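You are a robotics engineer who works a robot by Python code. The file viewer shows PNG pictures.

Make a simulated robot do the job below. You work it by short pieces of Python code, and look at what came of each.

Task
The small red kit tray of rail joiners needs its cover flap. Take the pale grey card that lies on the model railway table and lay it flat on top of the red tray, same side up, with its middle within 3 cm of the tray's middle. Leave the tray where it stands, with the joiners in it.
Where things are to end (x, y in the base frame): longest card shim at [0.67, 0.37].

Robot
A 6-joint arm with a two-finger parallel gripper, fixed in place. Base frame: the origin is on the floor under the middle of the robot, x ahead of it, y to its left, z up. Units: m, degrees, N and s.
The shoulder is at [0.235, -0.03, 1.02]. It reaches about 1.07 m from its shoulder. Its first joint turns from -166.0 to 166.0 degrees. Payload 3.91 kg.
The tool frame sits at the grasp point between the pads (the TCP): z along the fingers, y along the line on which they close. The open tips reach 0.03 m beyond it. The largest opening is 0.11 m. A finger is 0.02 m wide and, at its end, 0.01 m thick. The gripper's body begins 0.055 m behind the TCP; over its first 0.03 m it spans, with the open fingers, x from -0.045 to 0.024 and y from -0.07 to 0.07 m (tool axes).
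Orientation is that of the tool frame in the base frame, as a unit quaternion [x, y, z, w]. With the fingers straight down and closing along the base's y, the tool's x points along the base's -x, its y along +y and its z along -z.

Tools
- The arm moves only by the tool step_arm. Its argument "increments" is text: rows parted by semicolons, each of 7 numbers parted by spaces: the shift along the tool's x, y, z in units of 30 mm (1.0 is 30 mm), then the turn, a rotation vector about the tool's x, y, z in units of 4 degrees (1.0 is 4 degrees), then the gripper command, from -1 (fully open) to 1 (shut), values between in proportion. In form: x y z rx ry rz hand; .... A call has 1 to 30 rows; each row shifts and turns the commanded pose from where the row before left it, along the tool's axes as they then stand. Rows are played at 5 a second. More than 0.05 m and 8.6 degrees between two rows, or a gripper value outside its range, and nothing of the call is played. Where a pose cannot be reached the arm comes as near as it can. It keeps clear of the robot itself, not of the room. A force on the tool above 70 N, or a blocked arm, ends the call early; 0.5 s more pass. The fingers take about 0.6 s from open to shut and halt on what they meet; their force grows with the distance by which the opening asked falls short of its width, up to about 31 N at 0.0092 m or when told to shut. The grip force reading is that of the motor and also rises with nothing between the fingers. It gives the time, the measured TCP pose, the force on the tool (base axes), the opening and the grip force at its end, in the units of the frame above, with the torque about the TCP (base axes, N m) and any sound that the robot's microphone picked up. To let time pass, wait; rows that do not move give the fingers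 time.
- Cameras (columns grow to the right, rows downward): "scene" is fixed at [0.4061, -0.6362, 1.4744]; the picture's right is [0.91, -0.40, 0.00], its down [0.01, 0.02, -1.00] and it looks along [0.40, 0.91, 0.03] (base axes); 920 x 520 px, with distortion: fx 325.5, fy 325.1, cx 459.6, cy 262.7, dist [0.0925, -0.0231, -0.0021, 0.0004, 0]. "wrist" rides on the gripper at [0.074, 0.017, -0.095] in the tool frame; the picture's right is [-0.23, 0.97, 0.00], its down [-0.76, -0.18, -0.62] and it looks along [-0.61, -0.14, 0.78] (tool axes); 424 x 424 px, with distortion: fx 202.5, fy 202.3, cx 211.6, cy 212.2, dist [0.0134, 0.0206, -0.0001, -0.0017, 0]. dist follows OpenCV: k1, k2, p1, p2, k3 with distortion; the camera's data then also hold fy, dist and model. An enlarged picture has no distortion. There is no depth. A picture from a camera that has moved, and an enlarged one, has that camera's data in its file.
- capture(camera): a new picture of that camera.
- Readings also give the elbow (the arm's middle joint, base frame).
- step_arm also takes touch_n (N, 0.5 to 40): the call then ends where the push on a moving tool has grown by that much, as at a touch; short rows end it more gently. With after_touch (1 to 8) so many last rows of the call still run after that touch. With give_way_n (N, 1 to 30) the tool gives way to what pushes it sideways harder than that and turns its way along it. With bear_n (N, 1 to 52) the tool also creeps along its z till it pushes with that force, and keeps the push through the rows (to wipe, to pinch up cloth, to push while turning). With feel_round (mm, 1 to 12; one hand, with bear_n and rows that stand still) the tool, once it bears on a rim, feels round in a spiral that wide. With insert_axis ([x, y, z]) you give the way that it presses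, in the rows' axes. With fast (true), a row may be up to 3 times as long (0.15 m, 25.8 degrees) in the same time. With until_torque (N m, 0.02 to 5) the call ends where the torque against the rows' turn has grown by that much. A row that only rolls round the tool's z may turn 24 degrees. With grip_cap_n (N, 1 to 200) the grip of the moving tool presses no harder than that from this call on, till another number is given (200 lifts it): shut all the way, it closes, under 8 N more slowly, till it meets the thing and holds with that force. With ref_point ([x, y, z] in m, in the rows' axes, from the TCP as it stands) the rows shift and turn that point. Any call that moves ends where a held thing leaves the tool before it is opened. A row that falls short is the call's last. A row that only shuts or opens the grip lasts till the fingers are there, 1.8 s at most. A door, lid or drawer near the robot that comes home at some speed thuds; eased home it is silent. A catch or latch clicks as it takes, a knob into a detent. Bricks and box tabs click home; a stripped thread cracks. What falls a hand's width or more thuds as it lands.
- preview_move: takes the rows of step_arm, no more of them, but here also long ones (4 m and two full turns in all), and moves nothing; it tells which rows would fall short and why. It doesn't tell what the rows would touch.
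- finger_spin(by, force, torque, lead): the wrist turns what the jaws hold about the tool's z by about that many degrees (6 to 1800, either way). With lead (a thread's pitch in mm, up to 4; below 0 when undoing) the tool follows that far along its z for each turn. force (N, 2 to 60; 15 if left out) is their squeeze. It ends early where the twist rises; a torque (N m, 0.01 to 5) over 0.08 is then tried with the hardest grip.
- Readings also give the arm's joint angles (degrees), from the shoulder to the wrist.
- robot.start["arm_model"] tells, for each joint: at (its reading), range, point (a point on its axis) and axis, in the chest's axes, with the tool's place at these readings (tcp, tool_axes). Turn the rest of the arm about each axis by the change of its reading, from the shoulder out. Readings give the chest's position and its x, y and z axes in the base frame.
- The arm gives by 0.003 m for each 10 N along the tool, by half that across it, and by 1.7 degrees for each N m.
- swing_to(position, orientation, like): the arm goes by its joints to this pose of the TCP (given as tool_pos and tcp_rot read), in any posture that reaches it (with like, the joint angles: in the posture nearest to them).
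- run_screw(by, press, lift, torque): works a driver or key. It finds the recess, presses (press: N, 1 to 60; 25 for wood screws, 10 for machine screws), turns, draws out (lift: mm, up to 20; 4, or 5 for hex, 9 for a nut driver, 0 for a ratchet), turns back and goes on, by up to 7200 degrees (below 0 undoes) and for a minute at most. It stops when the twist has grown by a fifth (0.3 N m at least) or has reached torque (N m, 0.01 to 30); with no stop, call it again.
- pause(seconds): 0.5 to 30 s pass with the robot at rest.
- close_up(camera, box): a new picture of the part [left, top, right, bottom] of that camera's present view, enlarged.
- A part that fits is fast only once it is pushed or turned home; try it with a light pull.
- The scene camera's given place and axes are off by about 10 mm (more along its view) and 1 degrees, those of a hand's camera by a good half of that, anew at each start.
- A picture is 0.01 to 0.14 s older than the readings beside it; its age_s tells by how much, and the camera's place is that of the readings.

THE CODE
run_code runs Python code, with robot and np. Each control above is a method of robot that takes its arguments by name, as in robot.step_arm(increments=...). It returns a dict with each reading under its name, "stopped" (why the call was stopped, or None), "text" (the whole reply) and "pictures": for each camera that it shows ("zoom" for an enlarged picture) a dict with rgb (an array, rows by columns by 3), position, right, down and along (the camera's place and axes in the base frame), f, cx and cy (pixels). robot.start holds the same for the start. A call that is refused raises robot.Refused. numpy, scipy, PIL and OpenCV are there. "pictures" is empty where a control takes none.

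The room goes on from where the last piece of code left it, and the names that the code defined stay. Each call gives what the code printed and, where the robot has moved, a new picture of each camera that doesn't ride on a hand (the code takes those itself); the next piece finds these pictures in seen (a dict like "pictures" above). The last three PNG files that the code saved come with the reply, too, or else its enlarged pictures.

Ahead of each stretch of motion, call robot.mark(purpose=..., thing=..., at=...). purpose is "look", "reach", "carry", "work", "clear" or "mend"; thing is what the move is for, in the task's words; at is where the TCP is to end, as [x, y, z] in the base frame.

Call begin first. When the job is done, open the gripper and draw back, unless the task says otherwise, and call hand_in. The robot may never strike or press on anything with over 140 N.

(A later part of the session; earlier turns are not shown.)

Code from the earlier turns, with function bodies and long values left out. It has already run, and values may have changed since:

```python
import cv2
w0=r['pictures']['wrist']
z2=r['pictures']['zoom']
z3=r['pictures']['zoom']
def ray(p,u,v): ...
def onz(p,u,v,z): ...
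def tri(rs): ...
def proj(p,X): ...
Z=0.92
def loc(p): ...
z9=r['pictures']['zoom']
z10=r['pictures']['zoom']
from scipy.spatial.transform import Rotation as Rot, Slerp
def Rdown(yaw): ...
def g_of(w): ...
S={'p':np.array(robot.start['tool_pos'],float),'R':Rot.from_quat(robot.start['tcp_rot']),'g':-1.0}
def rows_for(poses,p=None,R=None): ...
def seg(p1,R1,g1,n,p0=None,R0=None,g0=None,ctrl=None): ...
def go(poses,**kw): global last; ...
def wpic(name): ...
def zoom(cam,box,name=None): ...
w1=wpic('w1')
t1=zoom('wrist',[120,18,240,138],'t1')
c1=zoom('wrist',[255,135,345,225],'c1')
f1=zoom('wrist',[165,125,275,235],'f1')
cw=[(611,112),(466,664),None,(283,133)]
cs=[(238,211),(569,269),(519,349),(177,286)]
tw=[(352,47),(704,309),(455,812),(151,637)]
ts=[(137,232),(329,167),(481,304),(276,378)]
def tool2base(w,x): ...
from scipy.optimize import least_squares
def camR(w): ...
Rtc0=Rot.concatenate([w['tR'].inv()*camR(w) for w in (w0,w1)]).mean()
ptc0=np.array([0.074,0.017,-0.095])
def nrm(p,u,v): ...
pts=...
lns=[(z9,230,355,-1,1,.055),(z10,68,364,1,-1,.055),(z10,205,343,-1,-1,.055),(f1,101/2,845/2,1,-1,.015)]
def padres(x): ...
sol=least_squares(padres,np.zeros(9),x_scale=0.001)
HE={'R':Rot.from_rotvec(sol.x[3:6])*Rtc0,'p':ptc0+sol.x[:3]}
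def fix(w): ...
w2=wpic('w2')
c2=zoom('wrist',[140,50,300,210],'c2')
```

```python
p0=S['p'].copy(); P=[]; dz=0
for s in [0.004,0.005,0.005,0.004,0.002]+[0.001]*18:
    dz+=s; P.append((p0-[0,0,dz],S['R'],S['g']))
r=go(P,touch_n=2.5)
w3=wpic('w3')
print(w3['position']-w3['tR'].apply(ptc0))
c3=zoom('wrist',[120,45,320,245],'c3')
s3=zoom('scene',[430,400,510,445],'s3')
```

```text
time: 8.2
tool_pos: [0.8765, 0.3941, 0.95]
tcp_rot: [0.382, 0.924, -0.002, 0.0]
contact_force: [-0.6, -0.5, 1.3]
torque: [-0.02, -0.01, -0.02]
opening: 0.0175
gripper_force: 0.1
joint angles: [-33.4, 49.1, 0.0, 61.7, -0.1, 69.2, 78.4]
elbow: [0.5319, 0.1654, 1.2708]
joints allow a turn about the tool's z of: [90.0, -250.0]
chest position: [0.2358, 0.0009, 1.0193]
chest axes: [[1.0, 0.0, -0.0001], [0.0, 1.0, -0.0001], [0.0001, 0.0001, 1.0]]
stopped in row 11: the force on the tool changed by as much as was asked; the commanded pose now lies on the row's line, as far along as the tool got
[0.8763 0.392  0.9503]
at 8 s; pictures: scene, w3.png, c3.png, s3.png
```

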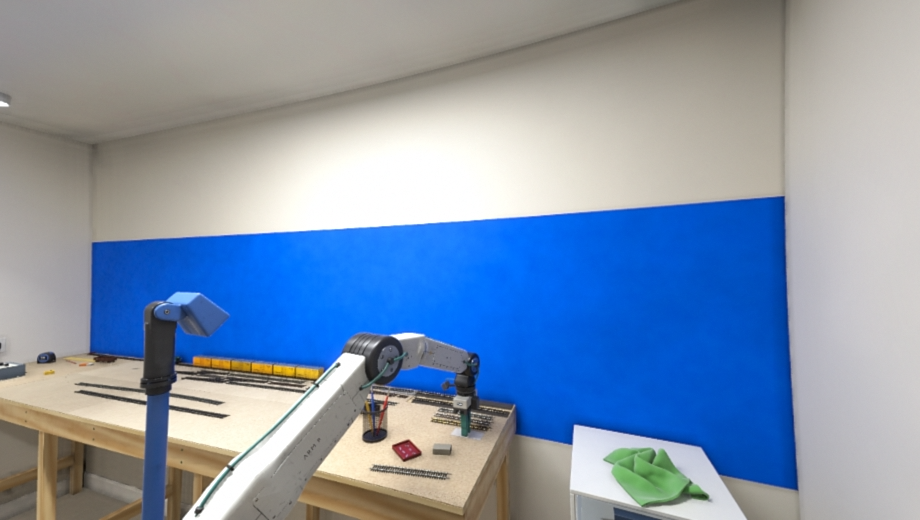

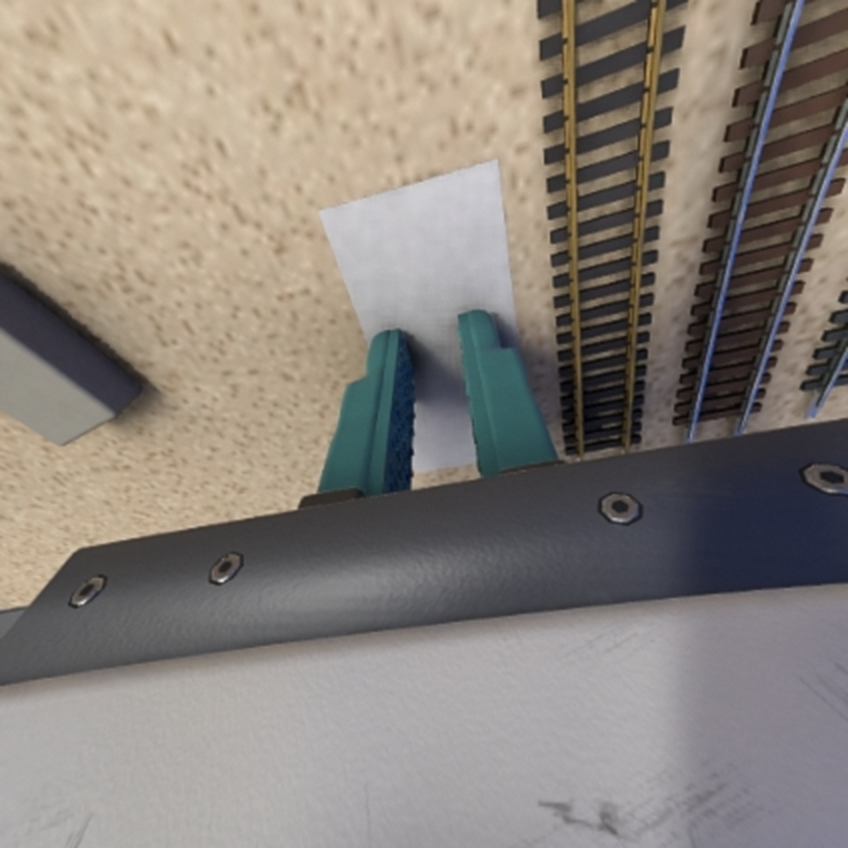

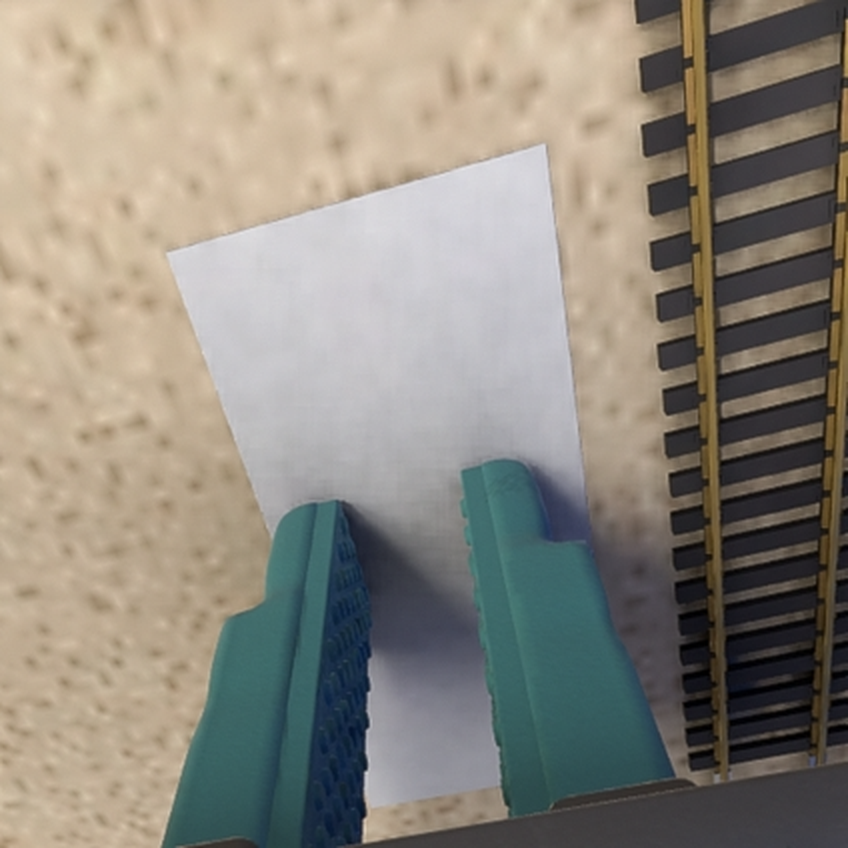

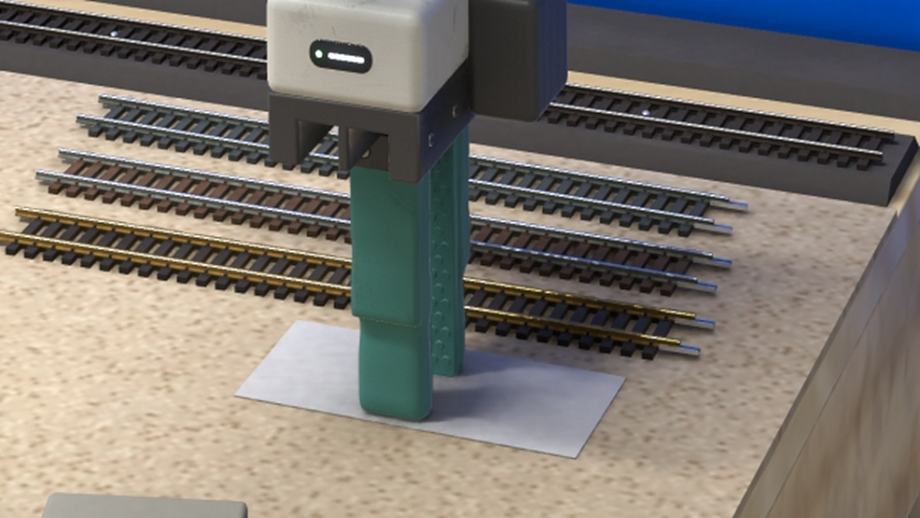

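```python
S['p']=np.array([0.877,0.394,0.950]); S['R']=Rdown(-45)
A=np.array([np.cos(np.radians(-45)),np.sin(np.radians(-45)),0]); B=np.array([-A[1],A[0],0])
tgt=S['p']+A*0.078
robot.mark(purpose='work',thing='pale grey card',at=[float(x) for x in tgt])
r=go(seg(tgt,S['R'],S['g'],14),bear_n=4)
w4=wpic('w4')
print(w4['position']-w4['tR'].apply(ptc0))
c4=zoom('wrist',[120,45,320,245],'c4')
s4=zoom('scene',[450,412,520,452],'s4')
```

```text
time: 11.3
tool_pos: [0.9315, 0.3383, 0.9508]
tcp_rot: [0.382, 0.924, -0.001, -0.001]
contact_force: [-1.3, 0.0, 2.1]
torque: [0.03, 0.02, 0.03]
opening: 0.0175
gripper_force: 0.1
joint angles: [-27.9, 52.6, 0.0, 55.3, 0.0, 72.3, 72.8]
elbow: [0.559, 0.1415, 1.2468]
joints allow a turn about the tool's z of: [100.0, -240.0]
chest position: [0.2357, 0.0009, 1.0193]
chest axes: [[1.0, 0.0, 0.0], [0.0, 1.0, -0.0001], [0.0, 0.0001, 1.0]]
[0.9309 0.3376 0.9508]
at 11 s; pictures: scene, w4.png, c4.png, s4.png
```

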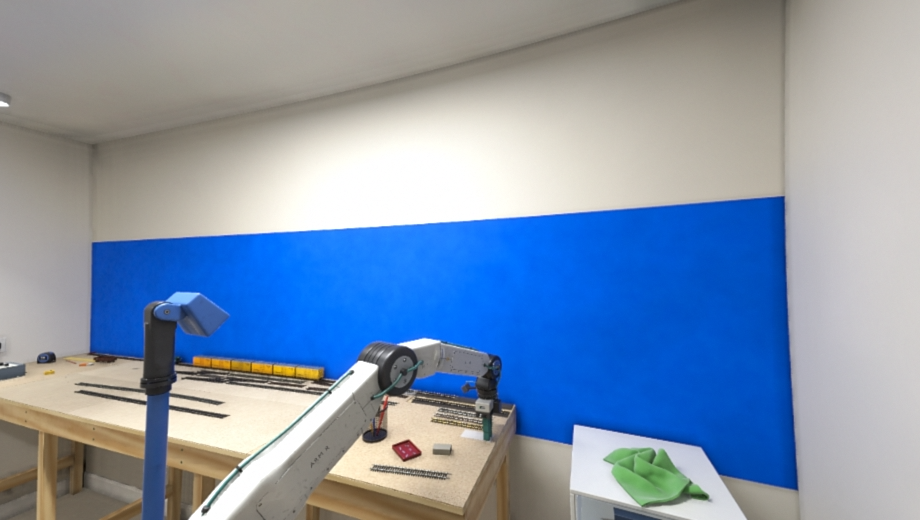

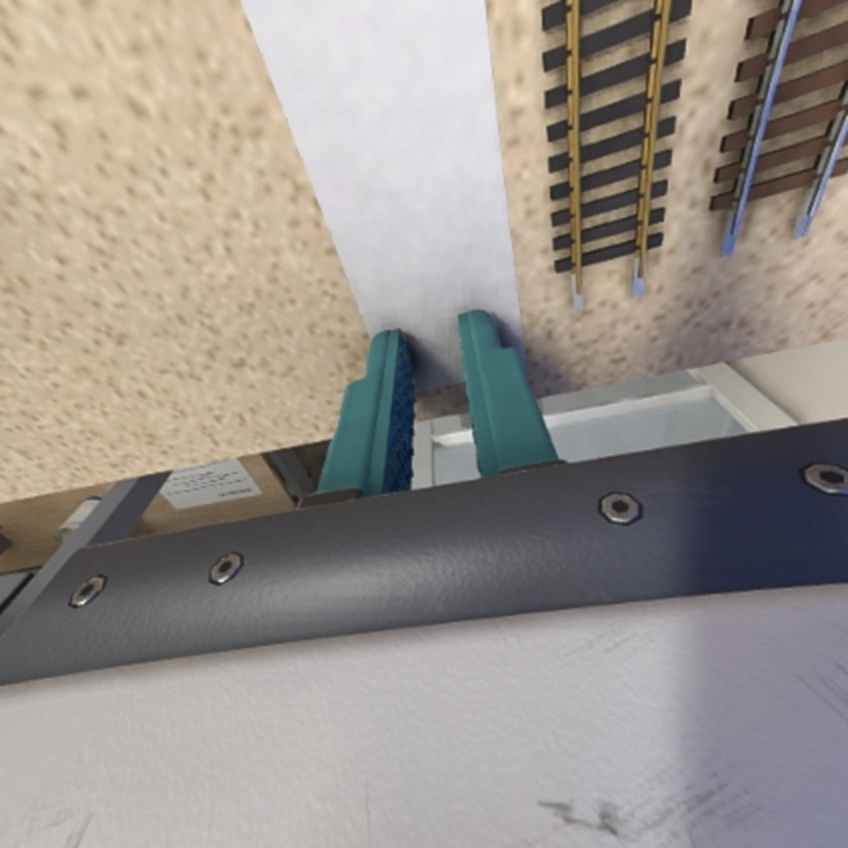

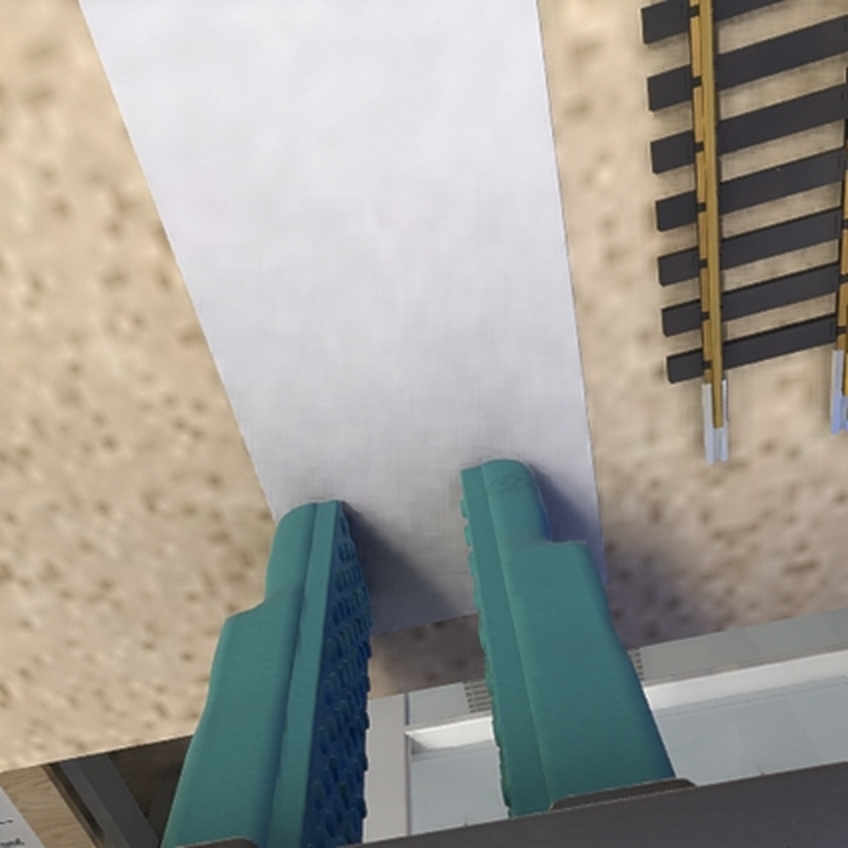

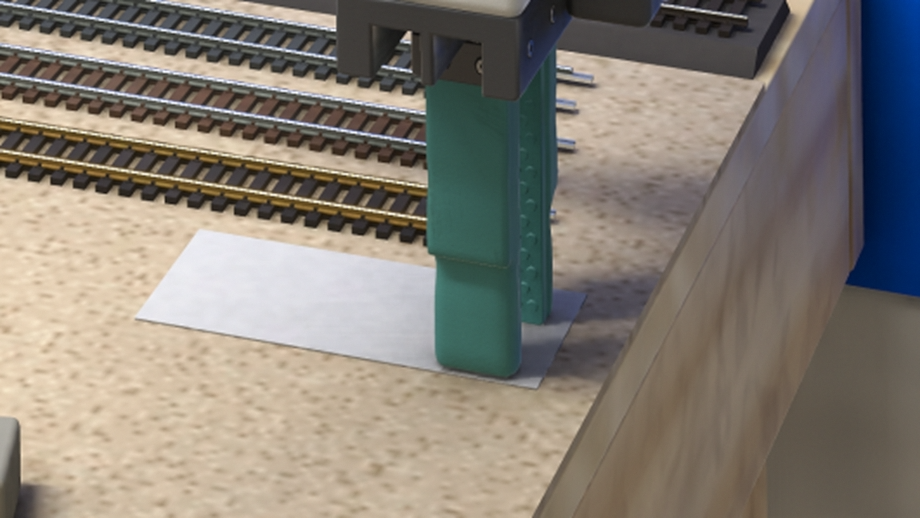

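```python
print([loc(onz(s4,u,v,Z)) for u,v in [(199,229),(587,294),(539,388),(135,318)]])
def intool(w,u,v,zt):
    n=nrm(w,u,v); d=HE['R'].apply([n[0],n[1],1]); return HE['p']+d*(zt-HE['p'][2])/d[2]
for n,u,v in [('end',375,634),('end',475,613),('corner',607,582),('edge',375,698),('edge',847,607),('edge',2,772),('L',80,2),('L',277,520),('R',538,2)]:
    print(n,intool(c4,u/2,v/2,0.03))
for n,u,v in [('c',546,144),('c',166,253),('end',430,797)]:
    print(n,intool(c3,u/2,v/2,0.03))
```

```text
[array([-0.0179,  0.0266]), array([0.0878, 0.0281]), array([ 0.0883, -0.022 ]), array([-0.0175, -0.024 ])]
end [-0.016  -0.0102  0.03  ]
end [-0.0158  0.0074  0.03  ]
corner [-0.015   0.0296  0.03  ]
edge [-0.0294 -0.0136  0.03  ]
edge [-0.0291  0.0684  0.03  ]
edge [-0.0301 -0.0893  0.03  ]
L [ 0.0742 -0.022   0.03  ]
L [ 0.0083 -0.0201  0.03  ]
R [0.0619 0.0285 0.03  ]
c [0.0482 0.0276 0.03  ]
c [ 0.0479 -0.0224  0.03  ]
end [-0.0559 -0.0089  0.03  ]
at 11 s; pictures: none, as the robot has not moved
```

```python
S['p'][2]=0.9497
p0=S['p'].copy(); p1=p0-A*0.070+B*0.0025; p1[2]=0.9515
P=seg(p1,S['R'],S['g'],9,ctrl=[p0+[0,0,0.022],p1+[0,0,0.020]])
p2=p1.copy(); p2[2]=0.9483
P+= [((p1+p2)/2,S['R'],S['g']),(p2,S['R'],S['g'])]
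robot.mark(purpose='reach',thing='pale grey card',at=[float(x) for x in p2])
r=go(P)
sa=zoom('scene',[450,412,520,452],'sa')
p3=p2+A*0.041
robot.mark(purpose='work',thing='pale grey card',at=[float(x) for x in p3])
r=go(seg(p3,S['R'],S['g'],9))
w5=wpic('w5')
c5=zoom('wrist',[120,45,320,245],'c5')
s5=zoom('scene',[450,412,520,452],'s5')
```

```text
time: 13.6
tool_pos: [0.8864, 0.3894, 0.9502]
tcp_rot: [0.383, 0.924, 0.0, 0.001]
contact_force: [0.7, 1.0, 7.3]
torque: [0.01, -0.04, 0.05]
opening: 0.0175
gripper_force: 0.1
joint angles: [-32.8, 49.9, 0.0, 60.2, 0.0, 69.7, 77.8]
elbow: [0.5355, 0.1626, 1.2657]
joints allow a turn about the tool's z of: [90.0, -250.0]
chest position: [0.2356, 0.0009, 1.0193]
chest axes: [[1.0, 0.0002, 0.0001], [-0.0002, 1.0, 0.0], [-0.0001, 0.0, 1.0]]
time: 15.8
tool_pos: [0.9122, 0.3595, 0.9503]
tcp_rot: [0.383, 0.924, 0.0, -0.001]
contact_force: [-5.0, 0.8, 8.8]
torque: [0.02, 0.09, 0.02]
opening: 0.0176
gripper_force: 0.0
joint angles: [-29.9, 51.5, 0.0, 57.3, 0.1, 71.3, 74.8]
elbow: [0.5488, 0.1517, 1.2546]
joints allow a turn about the tool's z of: [90.0, -240.0]
chest position: [0.2355, 0.0008, 1.0194]
chest axes: [[1.0, 0.0, 0.0003], [0.0, 1.0, 0.0], [-0.0003, 0.0, 1.0]]
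at 16 s; pictures: scene, w5.png, c5.png, s5.png
```

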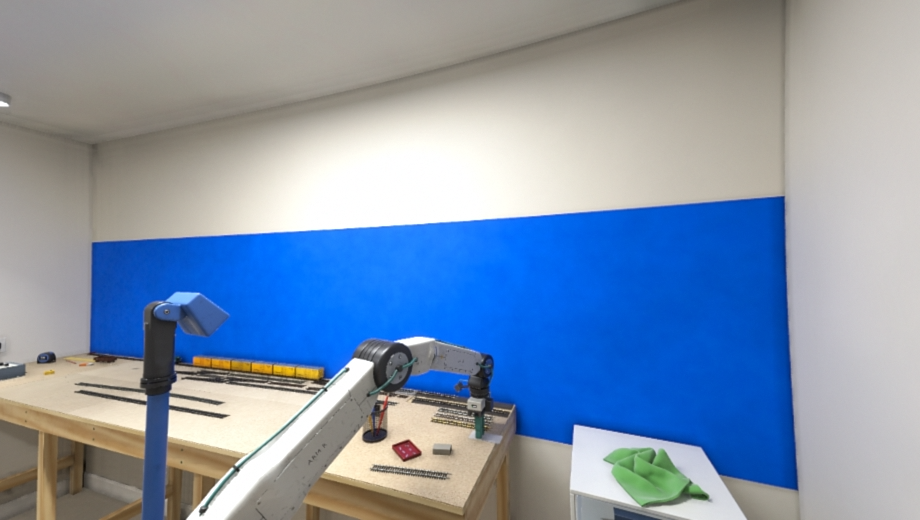

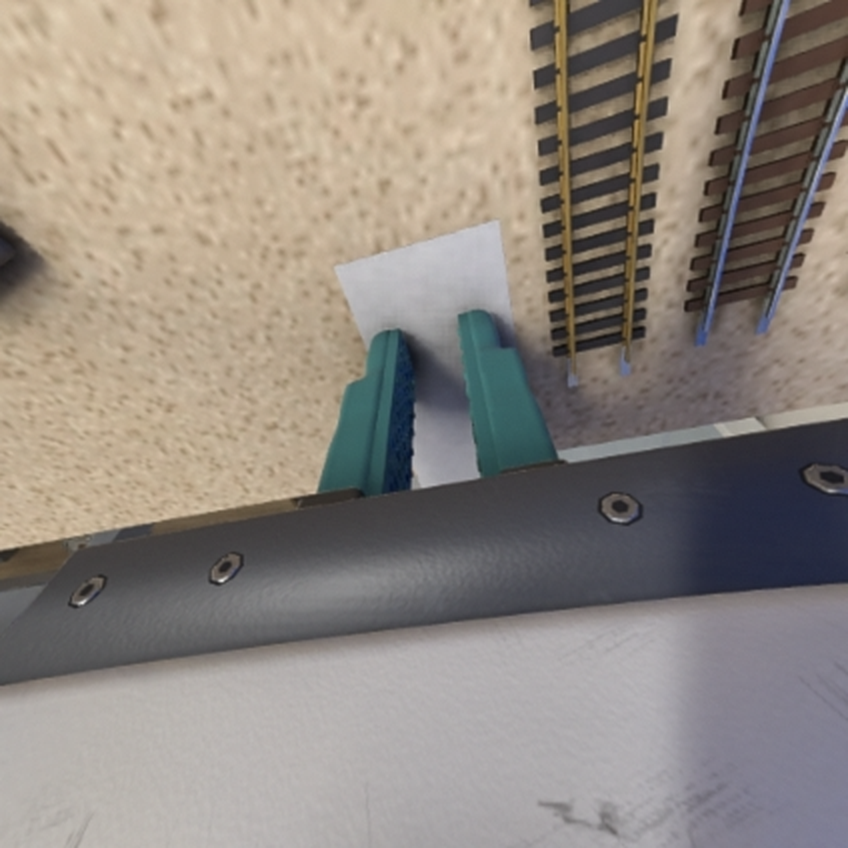

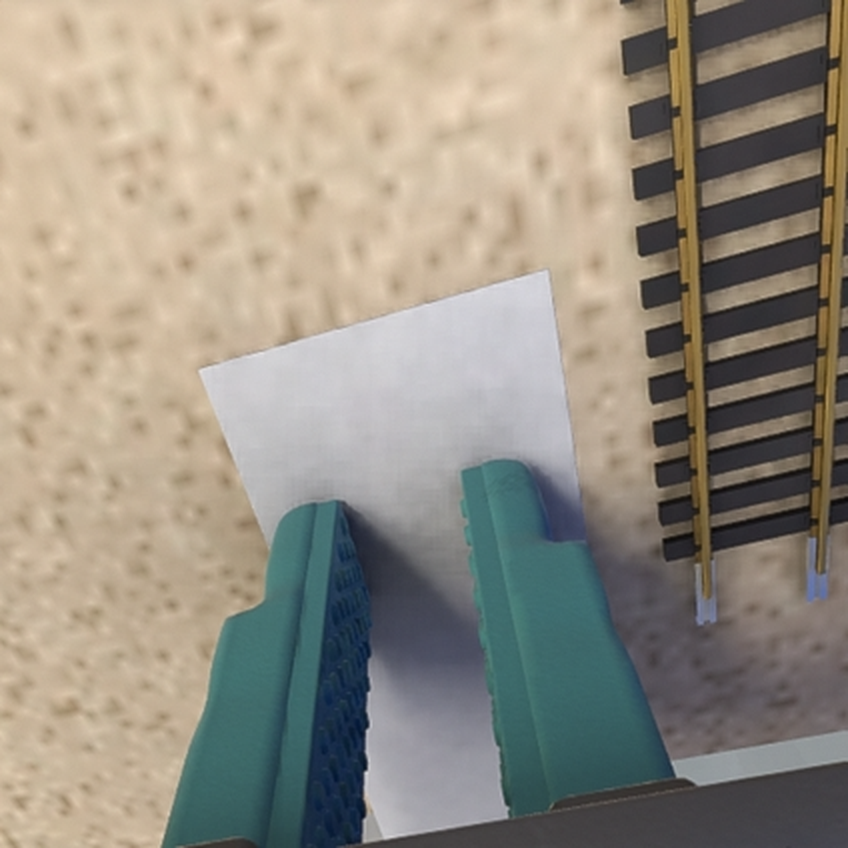

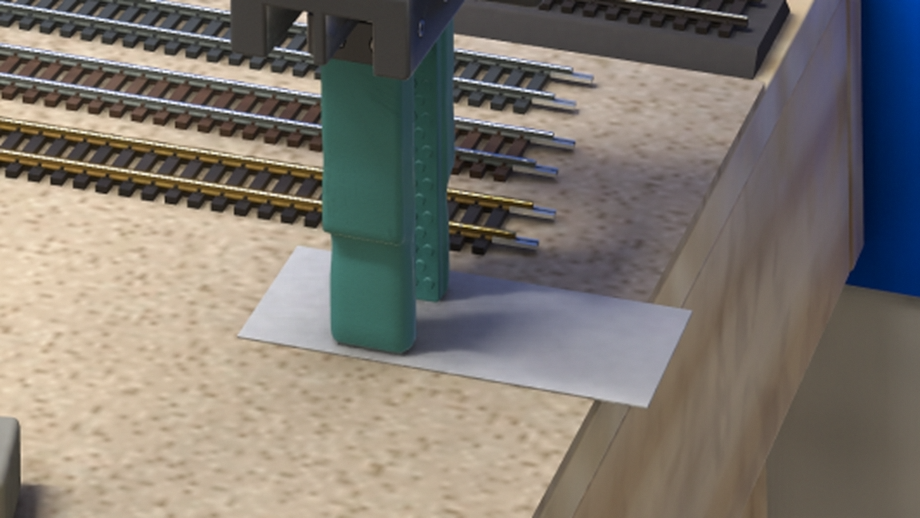

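```python
print([loc(onz(s5,u,v,Z)) for u,v in [(297,246),(692,310),(647,407),(238,336),(596,400),(651,303)]])
for n,u,v in [('c',549,269),('c',198,370),('edge',680,759),('edge',845,731),('L',381,836)]:
    print(n,intool(c5,u/2,v/2,0.03))
```

```text
[array([0.0095, 0.0267]), array([0.1151, 0.0294]), array([ 0.1155, -0.0217]), array([ 0.0102, -0.0236]), array([ 0.103 , -0.0227]), array([0.1044, 0.0293])]
c [0.0342 0.0262 0.03  ]
c [ 0.0329 -0.0238  0.03  ]
edge [-0.0571  0.0399  0.03  ]
edge [-0.0571  0.0701  0.03  ]
L [-0.0644 -0.0211  0.03  ]
at 16 s; pictures: none, as the robot has not moved
```

```python
p3=S['p']+A*0.023
robot.mark(purpose='work',thing='pale grey card',at=[float(x) for x in p3])
r=go(seg(p3,S['R'],S['g'],6))
w6=wpic('w6')
c6=zoom('wrist',[120,45,320,245],'c6')
s6=zoom('scene',[450,412,520,452],'s6')
```

```text
time: 17.2
tool_pos: [0.9285, 0.3446, 0.9509]
tcp_rot: [0.383, 0.924, 0.0, -0.001]
contact_force: [-2.7, 2.2, 6.1]
torque: [0.06, 0.05, 0.03]
opening: 0.0175
gripper_force: 0.0
joint angles: [-28.3, 52.7, 0.0, 55.1, 0.1, 72.3, 73.2]
elbow: [0.5565, 0.1429, 1.2454]
joints allow a turn about the tool's z of: [100.0, -240.0]
chest position: [0.2356, 0.0009, 1.0194]
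chest axes: [[1.0, 0.0, 0.0001], [0.0, 1.0, -0.0001], [-0.0001, 0.0001, 1.0]]
at 17 s; pictures: scene, w6.png, c6.png, s6.png
```

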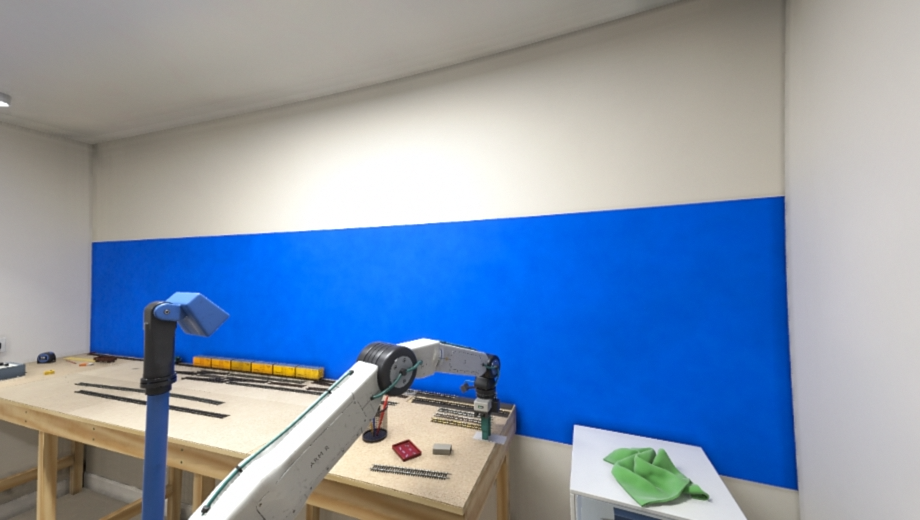

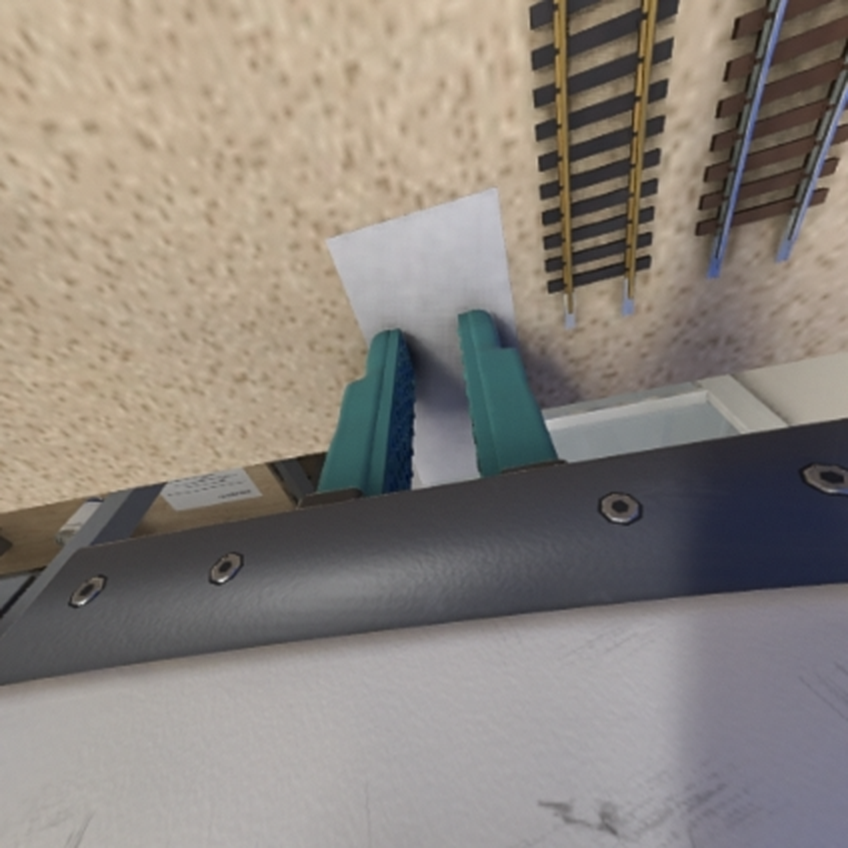

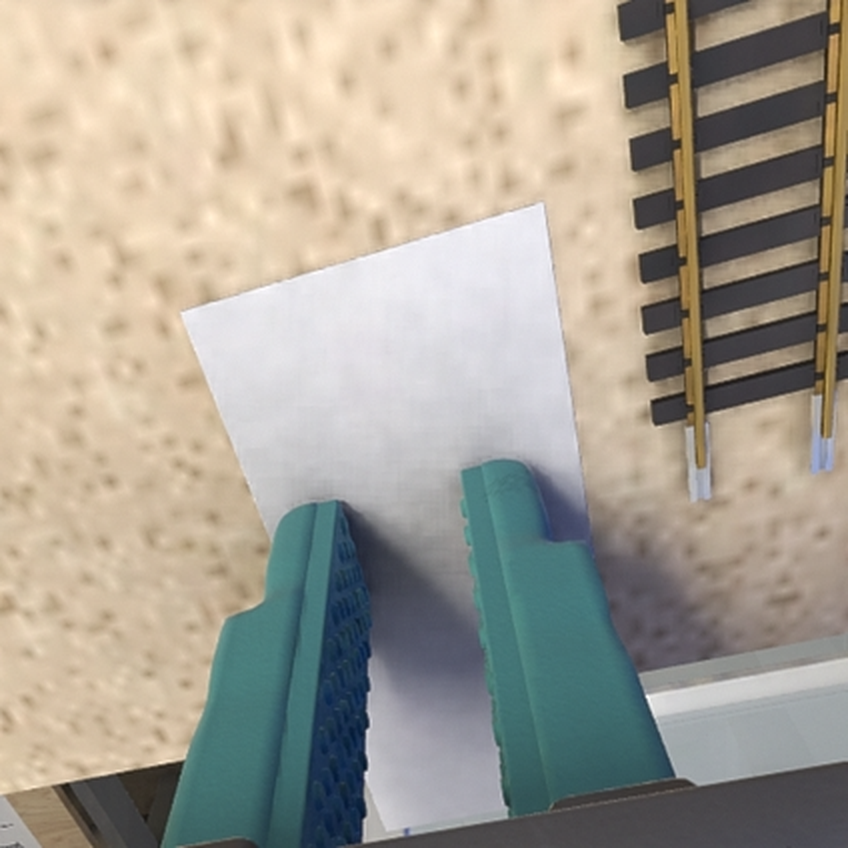

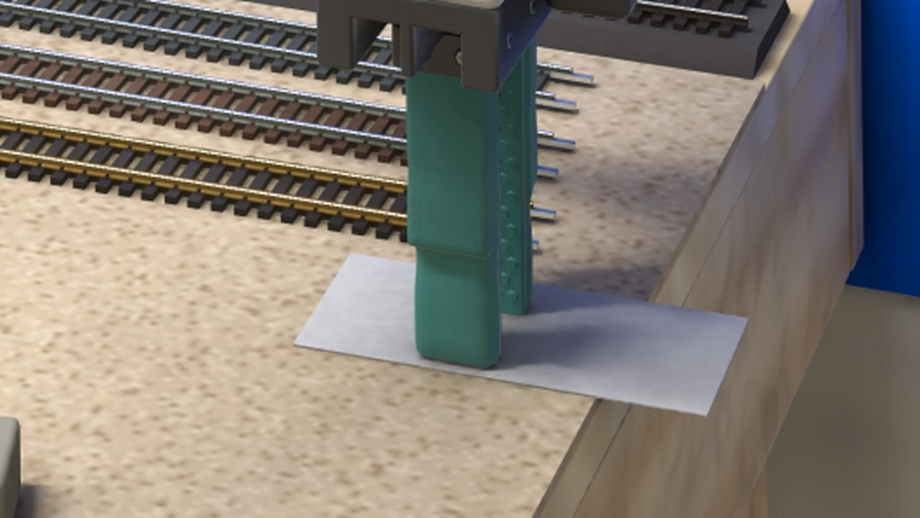

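```python
print([loc(onz(s6,u,v,Z)) for u,v in [(351,253),(748,318),(708,415),(294,344)]])
for n,u,v in [('c',543,202),('c',180,312),('edge',645,669),('edge',845,635),('edge',2,795),('cornerL',385,831),('end',495,812)]:
    print(n,intool(c6,u/2,v/2,0.03))
print(S['p'],w6['position']-w6['tR'].apply(ptc0))
```

```text
[array([0.024, 0.028]), array([0.1294, 0.0303]), array([ 0.1304, -0.0202]), array([ 0.0247, -0.0225])]
c [0.0421 0.0265 0.03  ]
c [ 0.0407 -0.0234  0.03  ]
edge [-0.0342  0.0347  0.03  ]
edge [-0.0349  0.0685  0.03  ]
edge [-0.0357 -0.0924  0.03  ]
cornerL [-0.0632 -0.02    0.03  ]
end [-0.063  0.003  0.03 ]
[0.9297 0.3449 0.9483] [0.929  0.3449 0.9495]
at 17 s; pictures: none, as the robot has not moved
```

```python
p0=S['p'].copy(); pg=p0+A*0.051+B*0.0046; pg[2]=0.9468
ph=pg.copy(); ph[2]=0.957
Rg=Rdown(-43.2)
P=seg(ph,Rg,g_of(0.066),9,ctrl=[p0+[0,0,0.024],ph+[0,0,0.016]])
P=[(p,R,(S['g'] if i<2 else g_of(0.066))) for i,(p,R,g) in enumerate(P)]
robot.mark(purpose='reach',thing='pale grey card',at=[float(x) for x in pg])
r=go(P)
w7=wpic('w7')
c7=zoom('wrist',[110,45,330,265],'c7')
s7=zoom('scene',[455,412,525,452],'s7')
```

```text
time: 19.4
tool_pos: [0.9689, 0.3111, 0.9559]
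tcp_rot: [0.371, 0.929, -0.001, -0.001]
contact_force: [-0.7, 0.8, 0.1]
torque: [-0.03, 0.03, 0.01]
opening: 0.0662
gripper_force: 0.0
joint angles: [-24.9, 56.7, 0.0, 46.6, 0.0, 76.8, 68.4]
elbow: [0.5815, 0.1288, 1.2195]
joints allow a turn about the tool's z of: [100.0, -240.0]
chest position: [0.2359, 0.0009, 1.0193]
chest axes: [[1.0, 0.0, -0.0002], [0.0, 1.0, -0.0001], [0.0002, 0.0001, 1.0]]
at 19 s; pictures: scene, w7.png, c7.png, s7.png
```

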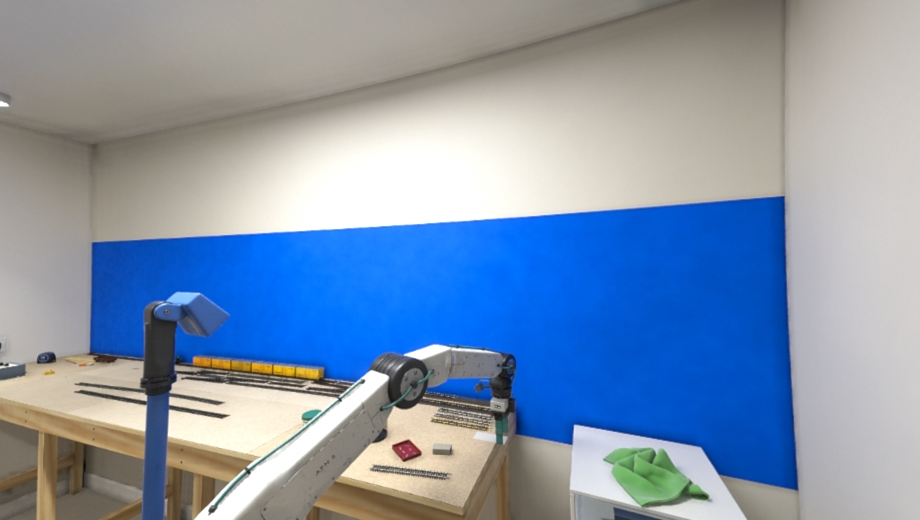

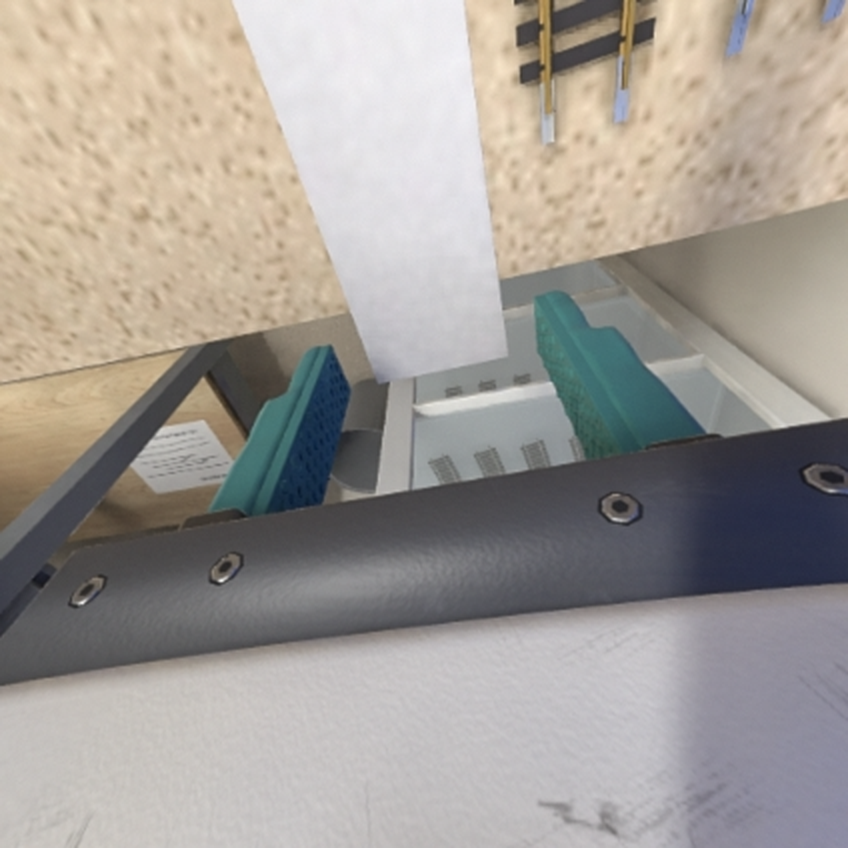

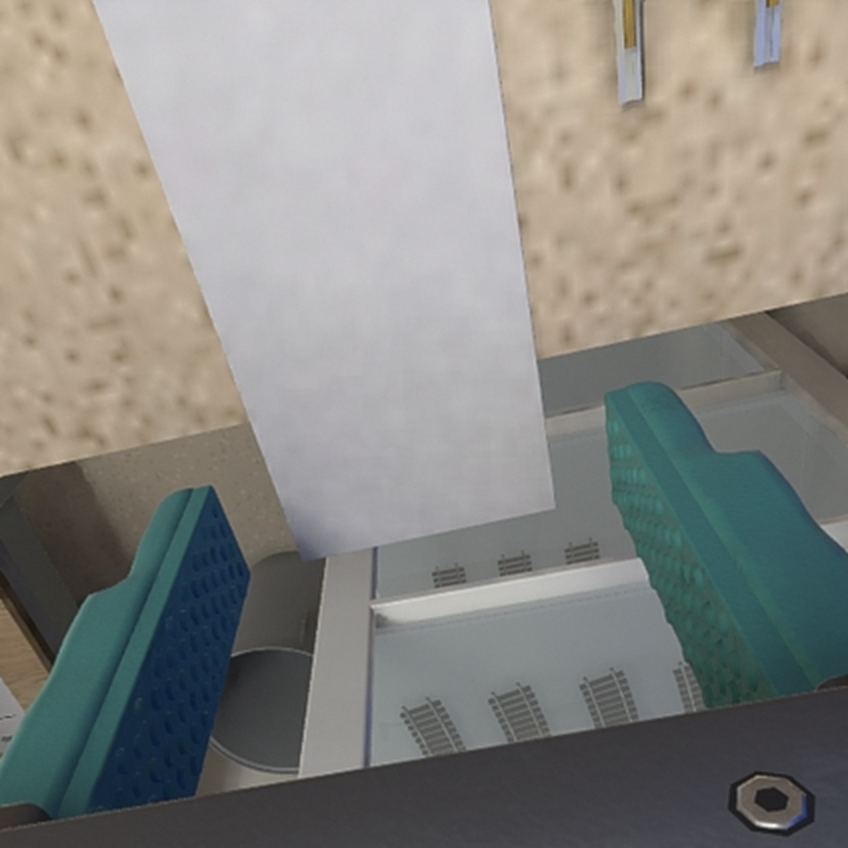

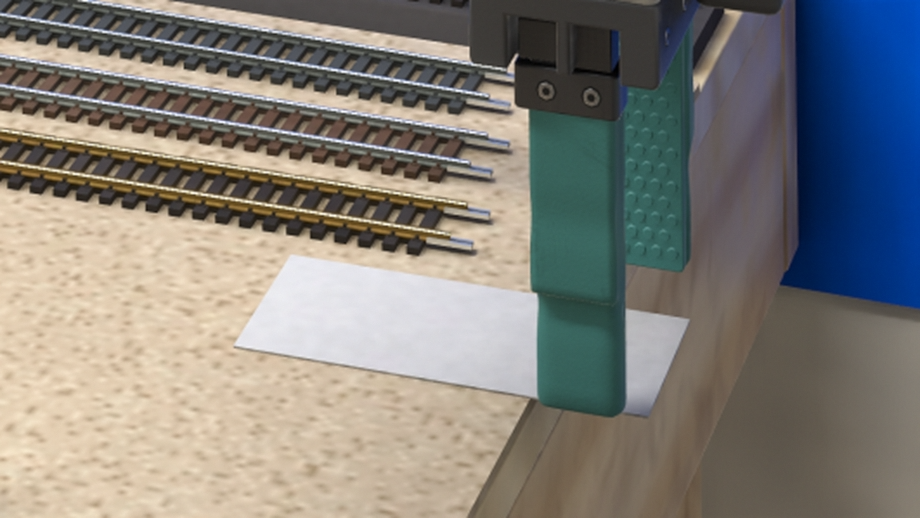

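```python
for zt in (0.0355,0.0367):
  for n,u,v in [('cL',302,561),('cR',555,507),('L',94,2),('R',489,2),('edge',248,421),('edge',538,359)]:
    print(n,intool(c7,u/2,v/2,zt))
for n,u,v in [('padL',212,485),('padLf',251,572),('padR',605,393)]:
    print(n,intool(c7,u/2,v/2,0.03))
print(S['p'],w7['position']-w7['tR'].apply(ptc0))
```

```text
cL [-0.0124 -0.0249  0.0355]
cR [-0.0121  0.0244  0.0355]
L [ 0.0751 -0.0256  0.0355]
R [0.063  0.0243 0.0355]
edge [ 0.0169 -0.0255  0.0355]
edge [0.0158 0.0247 0.0355]
cL [-0.013  -0.0253  0.0367]
cR [-0.0128  0.0245  0.0367]
L [ 0.0752 -0.026   0.0367]
R [0.063  0.0244 0.0367]
edge [ 0.0165 -0.0258  0.0367]
edge [0.0154 0.0249 0.0367]
padL [ 0.0093 -0.0341  0.03  ]
padLf [-0.0094 -0.0335  0.03  ]
padR [0.0097 0.0341 0.03  ]
[0.969 0.312 0.957] [0.9685 0.3103 0.9568]
at 19 s; pictures: none, as the robot has not moved
```

```python
pg=pg-B*0.0003+A*0.0005
P=seg(pg,Rg,S['g'],4)
P+=[(pg,Rg,S['g']),(pg,Rg,1.0),(pg,Rg,1.0),(pg,Rg,1.0)]
r=go(P,grip_cap_n=4)
w8=wpic('w8')
c8=zoom('wrist',[110,45,330,265],'c8')
s8=zoom('scene',[455,412,525,452],'s8')
```

```text
time: 22.6
tool_pos: [0.9704, 0.3098, 0.9447]
tcp_rot: [0.366, 0.931, -0.001, -0.001]
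contact_force: [-0.7, 0.2, -0.1]
mean force: [0.06, -0.06, -0.08]
torque: [-0.01, -0.01, -0.02]
opening: 0.0501
gripper_force: 4.9
joint angles: [-24.8, 57.2, 0.0, 47.4, 0.0, 75.7, 67.8]
elbow: [0.585, 0.1325, 1.2158]
joints allow a turn about the tool's z of: [100.0, -240.0]
chest position: [0.2358, 0.0009, 1.0193]
chest axes: [[1.0, 0.0, -0.0001], [0.0, 1.0, -0.0001], [0.0001, 0.0001, 1.0]]
at 23 s; pictures: scene, w8.png, c8.png, s8.png
```

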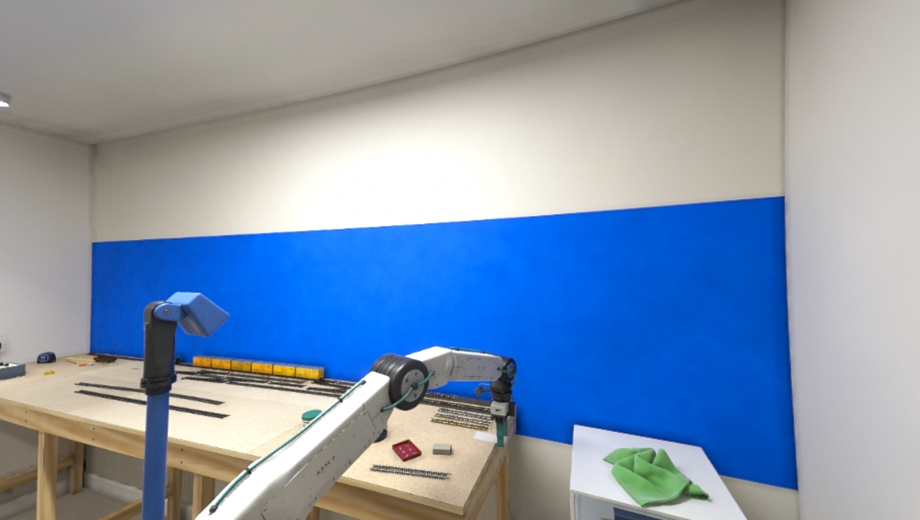

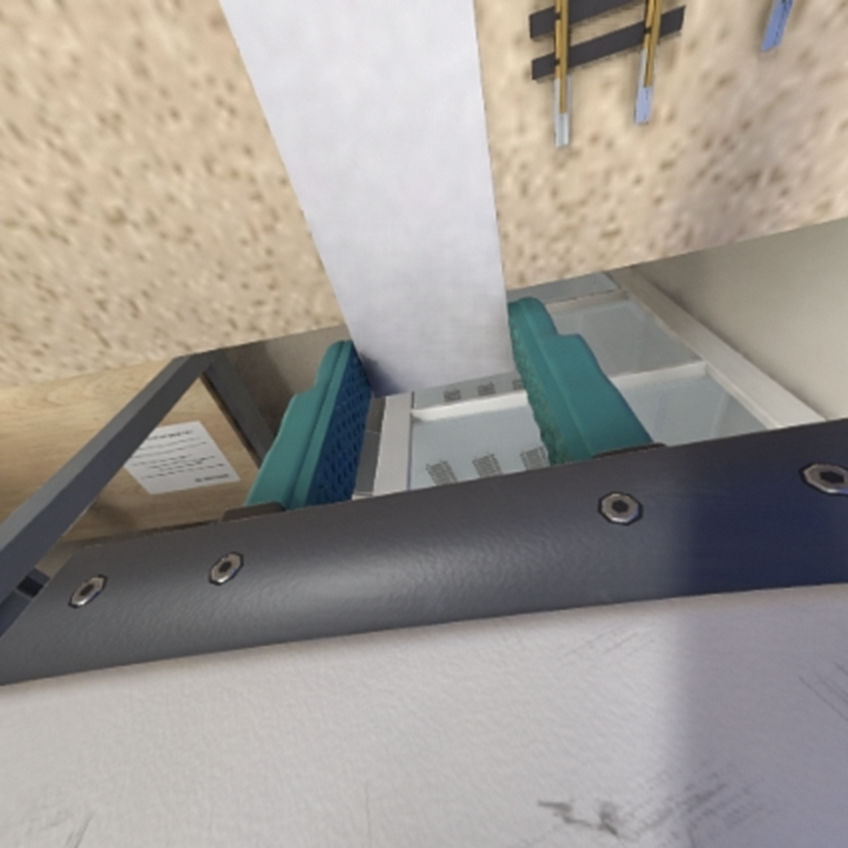

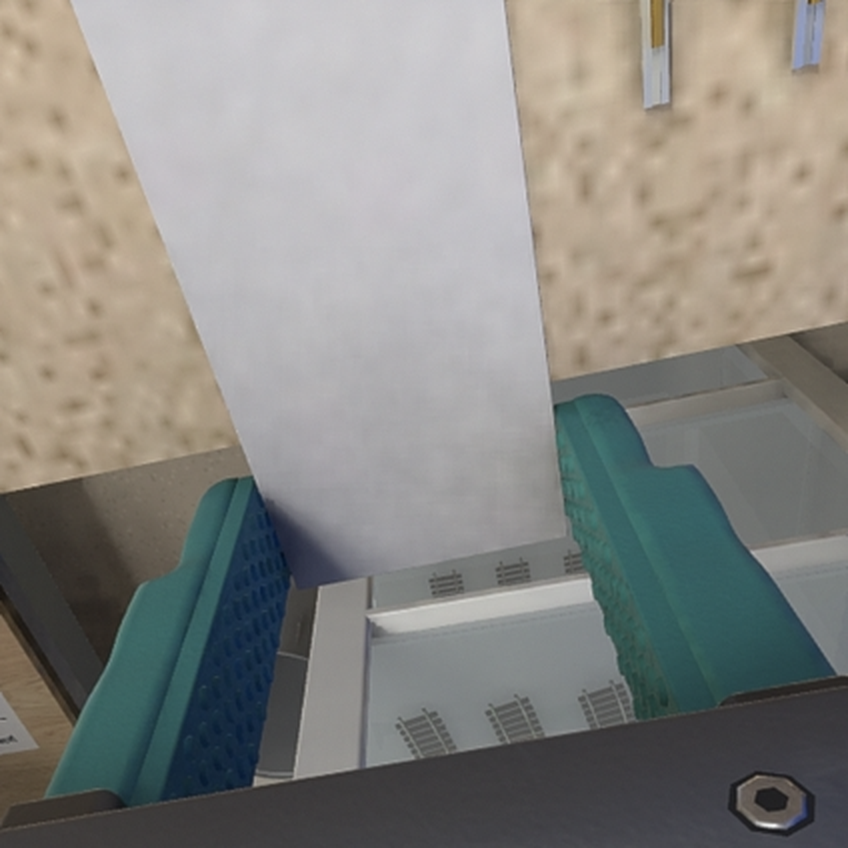

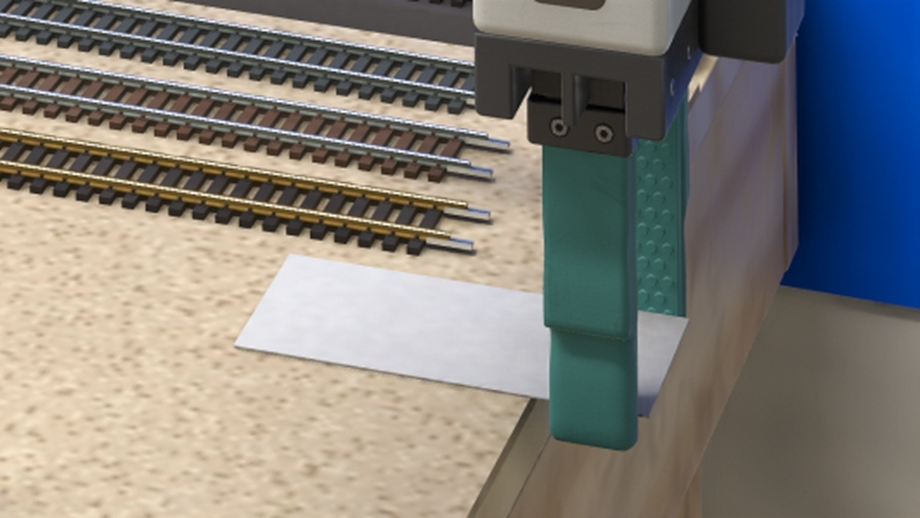

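```python
robot.mark(purpose='carry',thing='pale grey card',at=[0.673,0.336,0.965])
p0=S['p'].copy()
r=go(seg(p0+[-0.03,0.004,0.048],Rdown(-45),1.0,7,ctrl=[p0+[0,0,0.04]]))
w9=wpic('w9')
c9=zoom('wrist',[110,45,330,265],'c9')
s9=zoom('scene',[440,400,520,445],'s9')
```

```text
time: 24.3
tool_pos: [0.9397, 0.3152, 0.9935]
tcp_rot: [0.382, 0.924, -0.001, -0.001]
contact_force: [-0.7, 0.1, 0.5]
torque: [-0.04, -0.02, 0.0]
opening: 0.0501
gripper_force: 5.0
joint angles: [-26.1, 50.4, 0.0, 53.4, 0.0, 76.3, 71.0]
elbow: [0.558, 0.1259, 1.2618]
joints allow a turn about the tool's z of: [100.0, -240.0]
chest position: [0.2358, 0.0009, 1.0193]
chest axes: [[1.0, 0.0, -0.0001], [0.0, 1.0, -0.0001], [0.0001, 0.0001, 1.0]]
at 24 s; pictures: scene, w9.png, c9.png, s9.png
```

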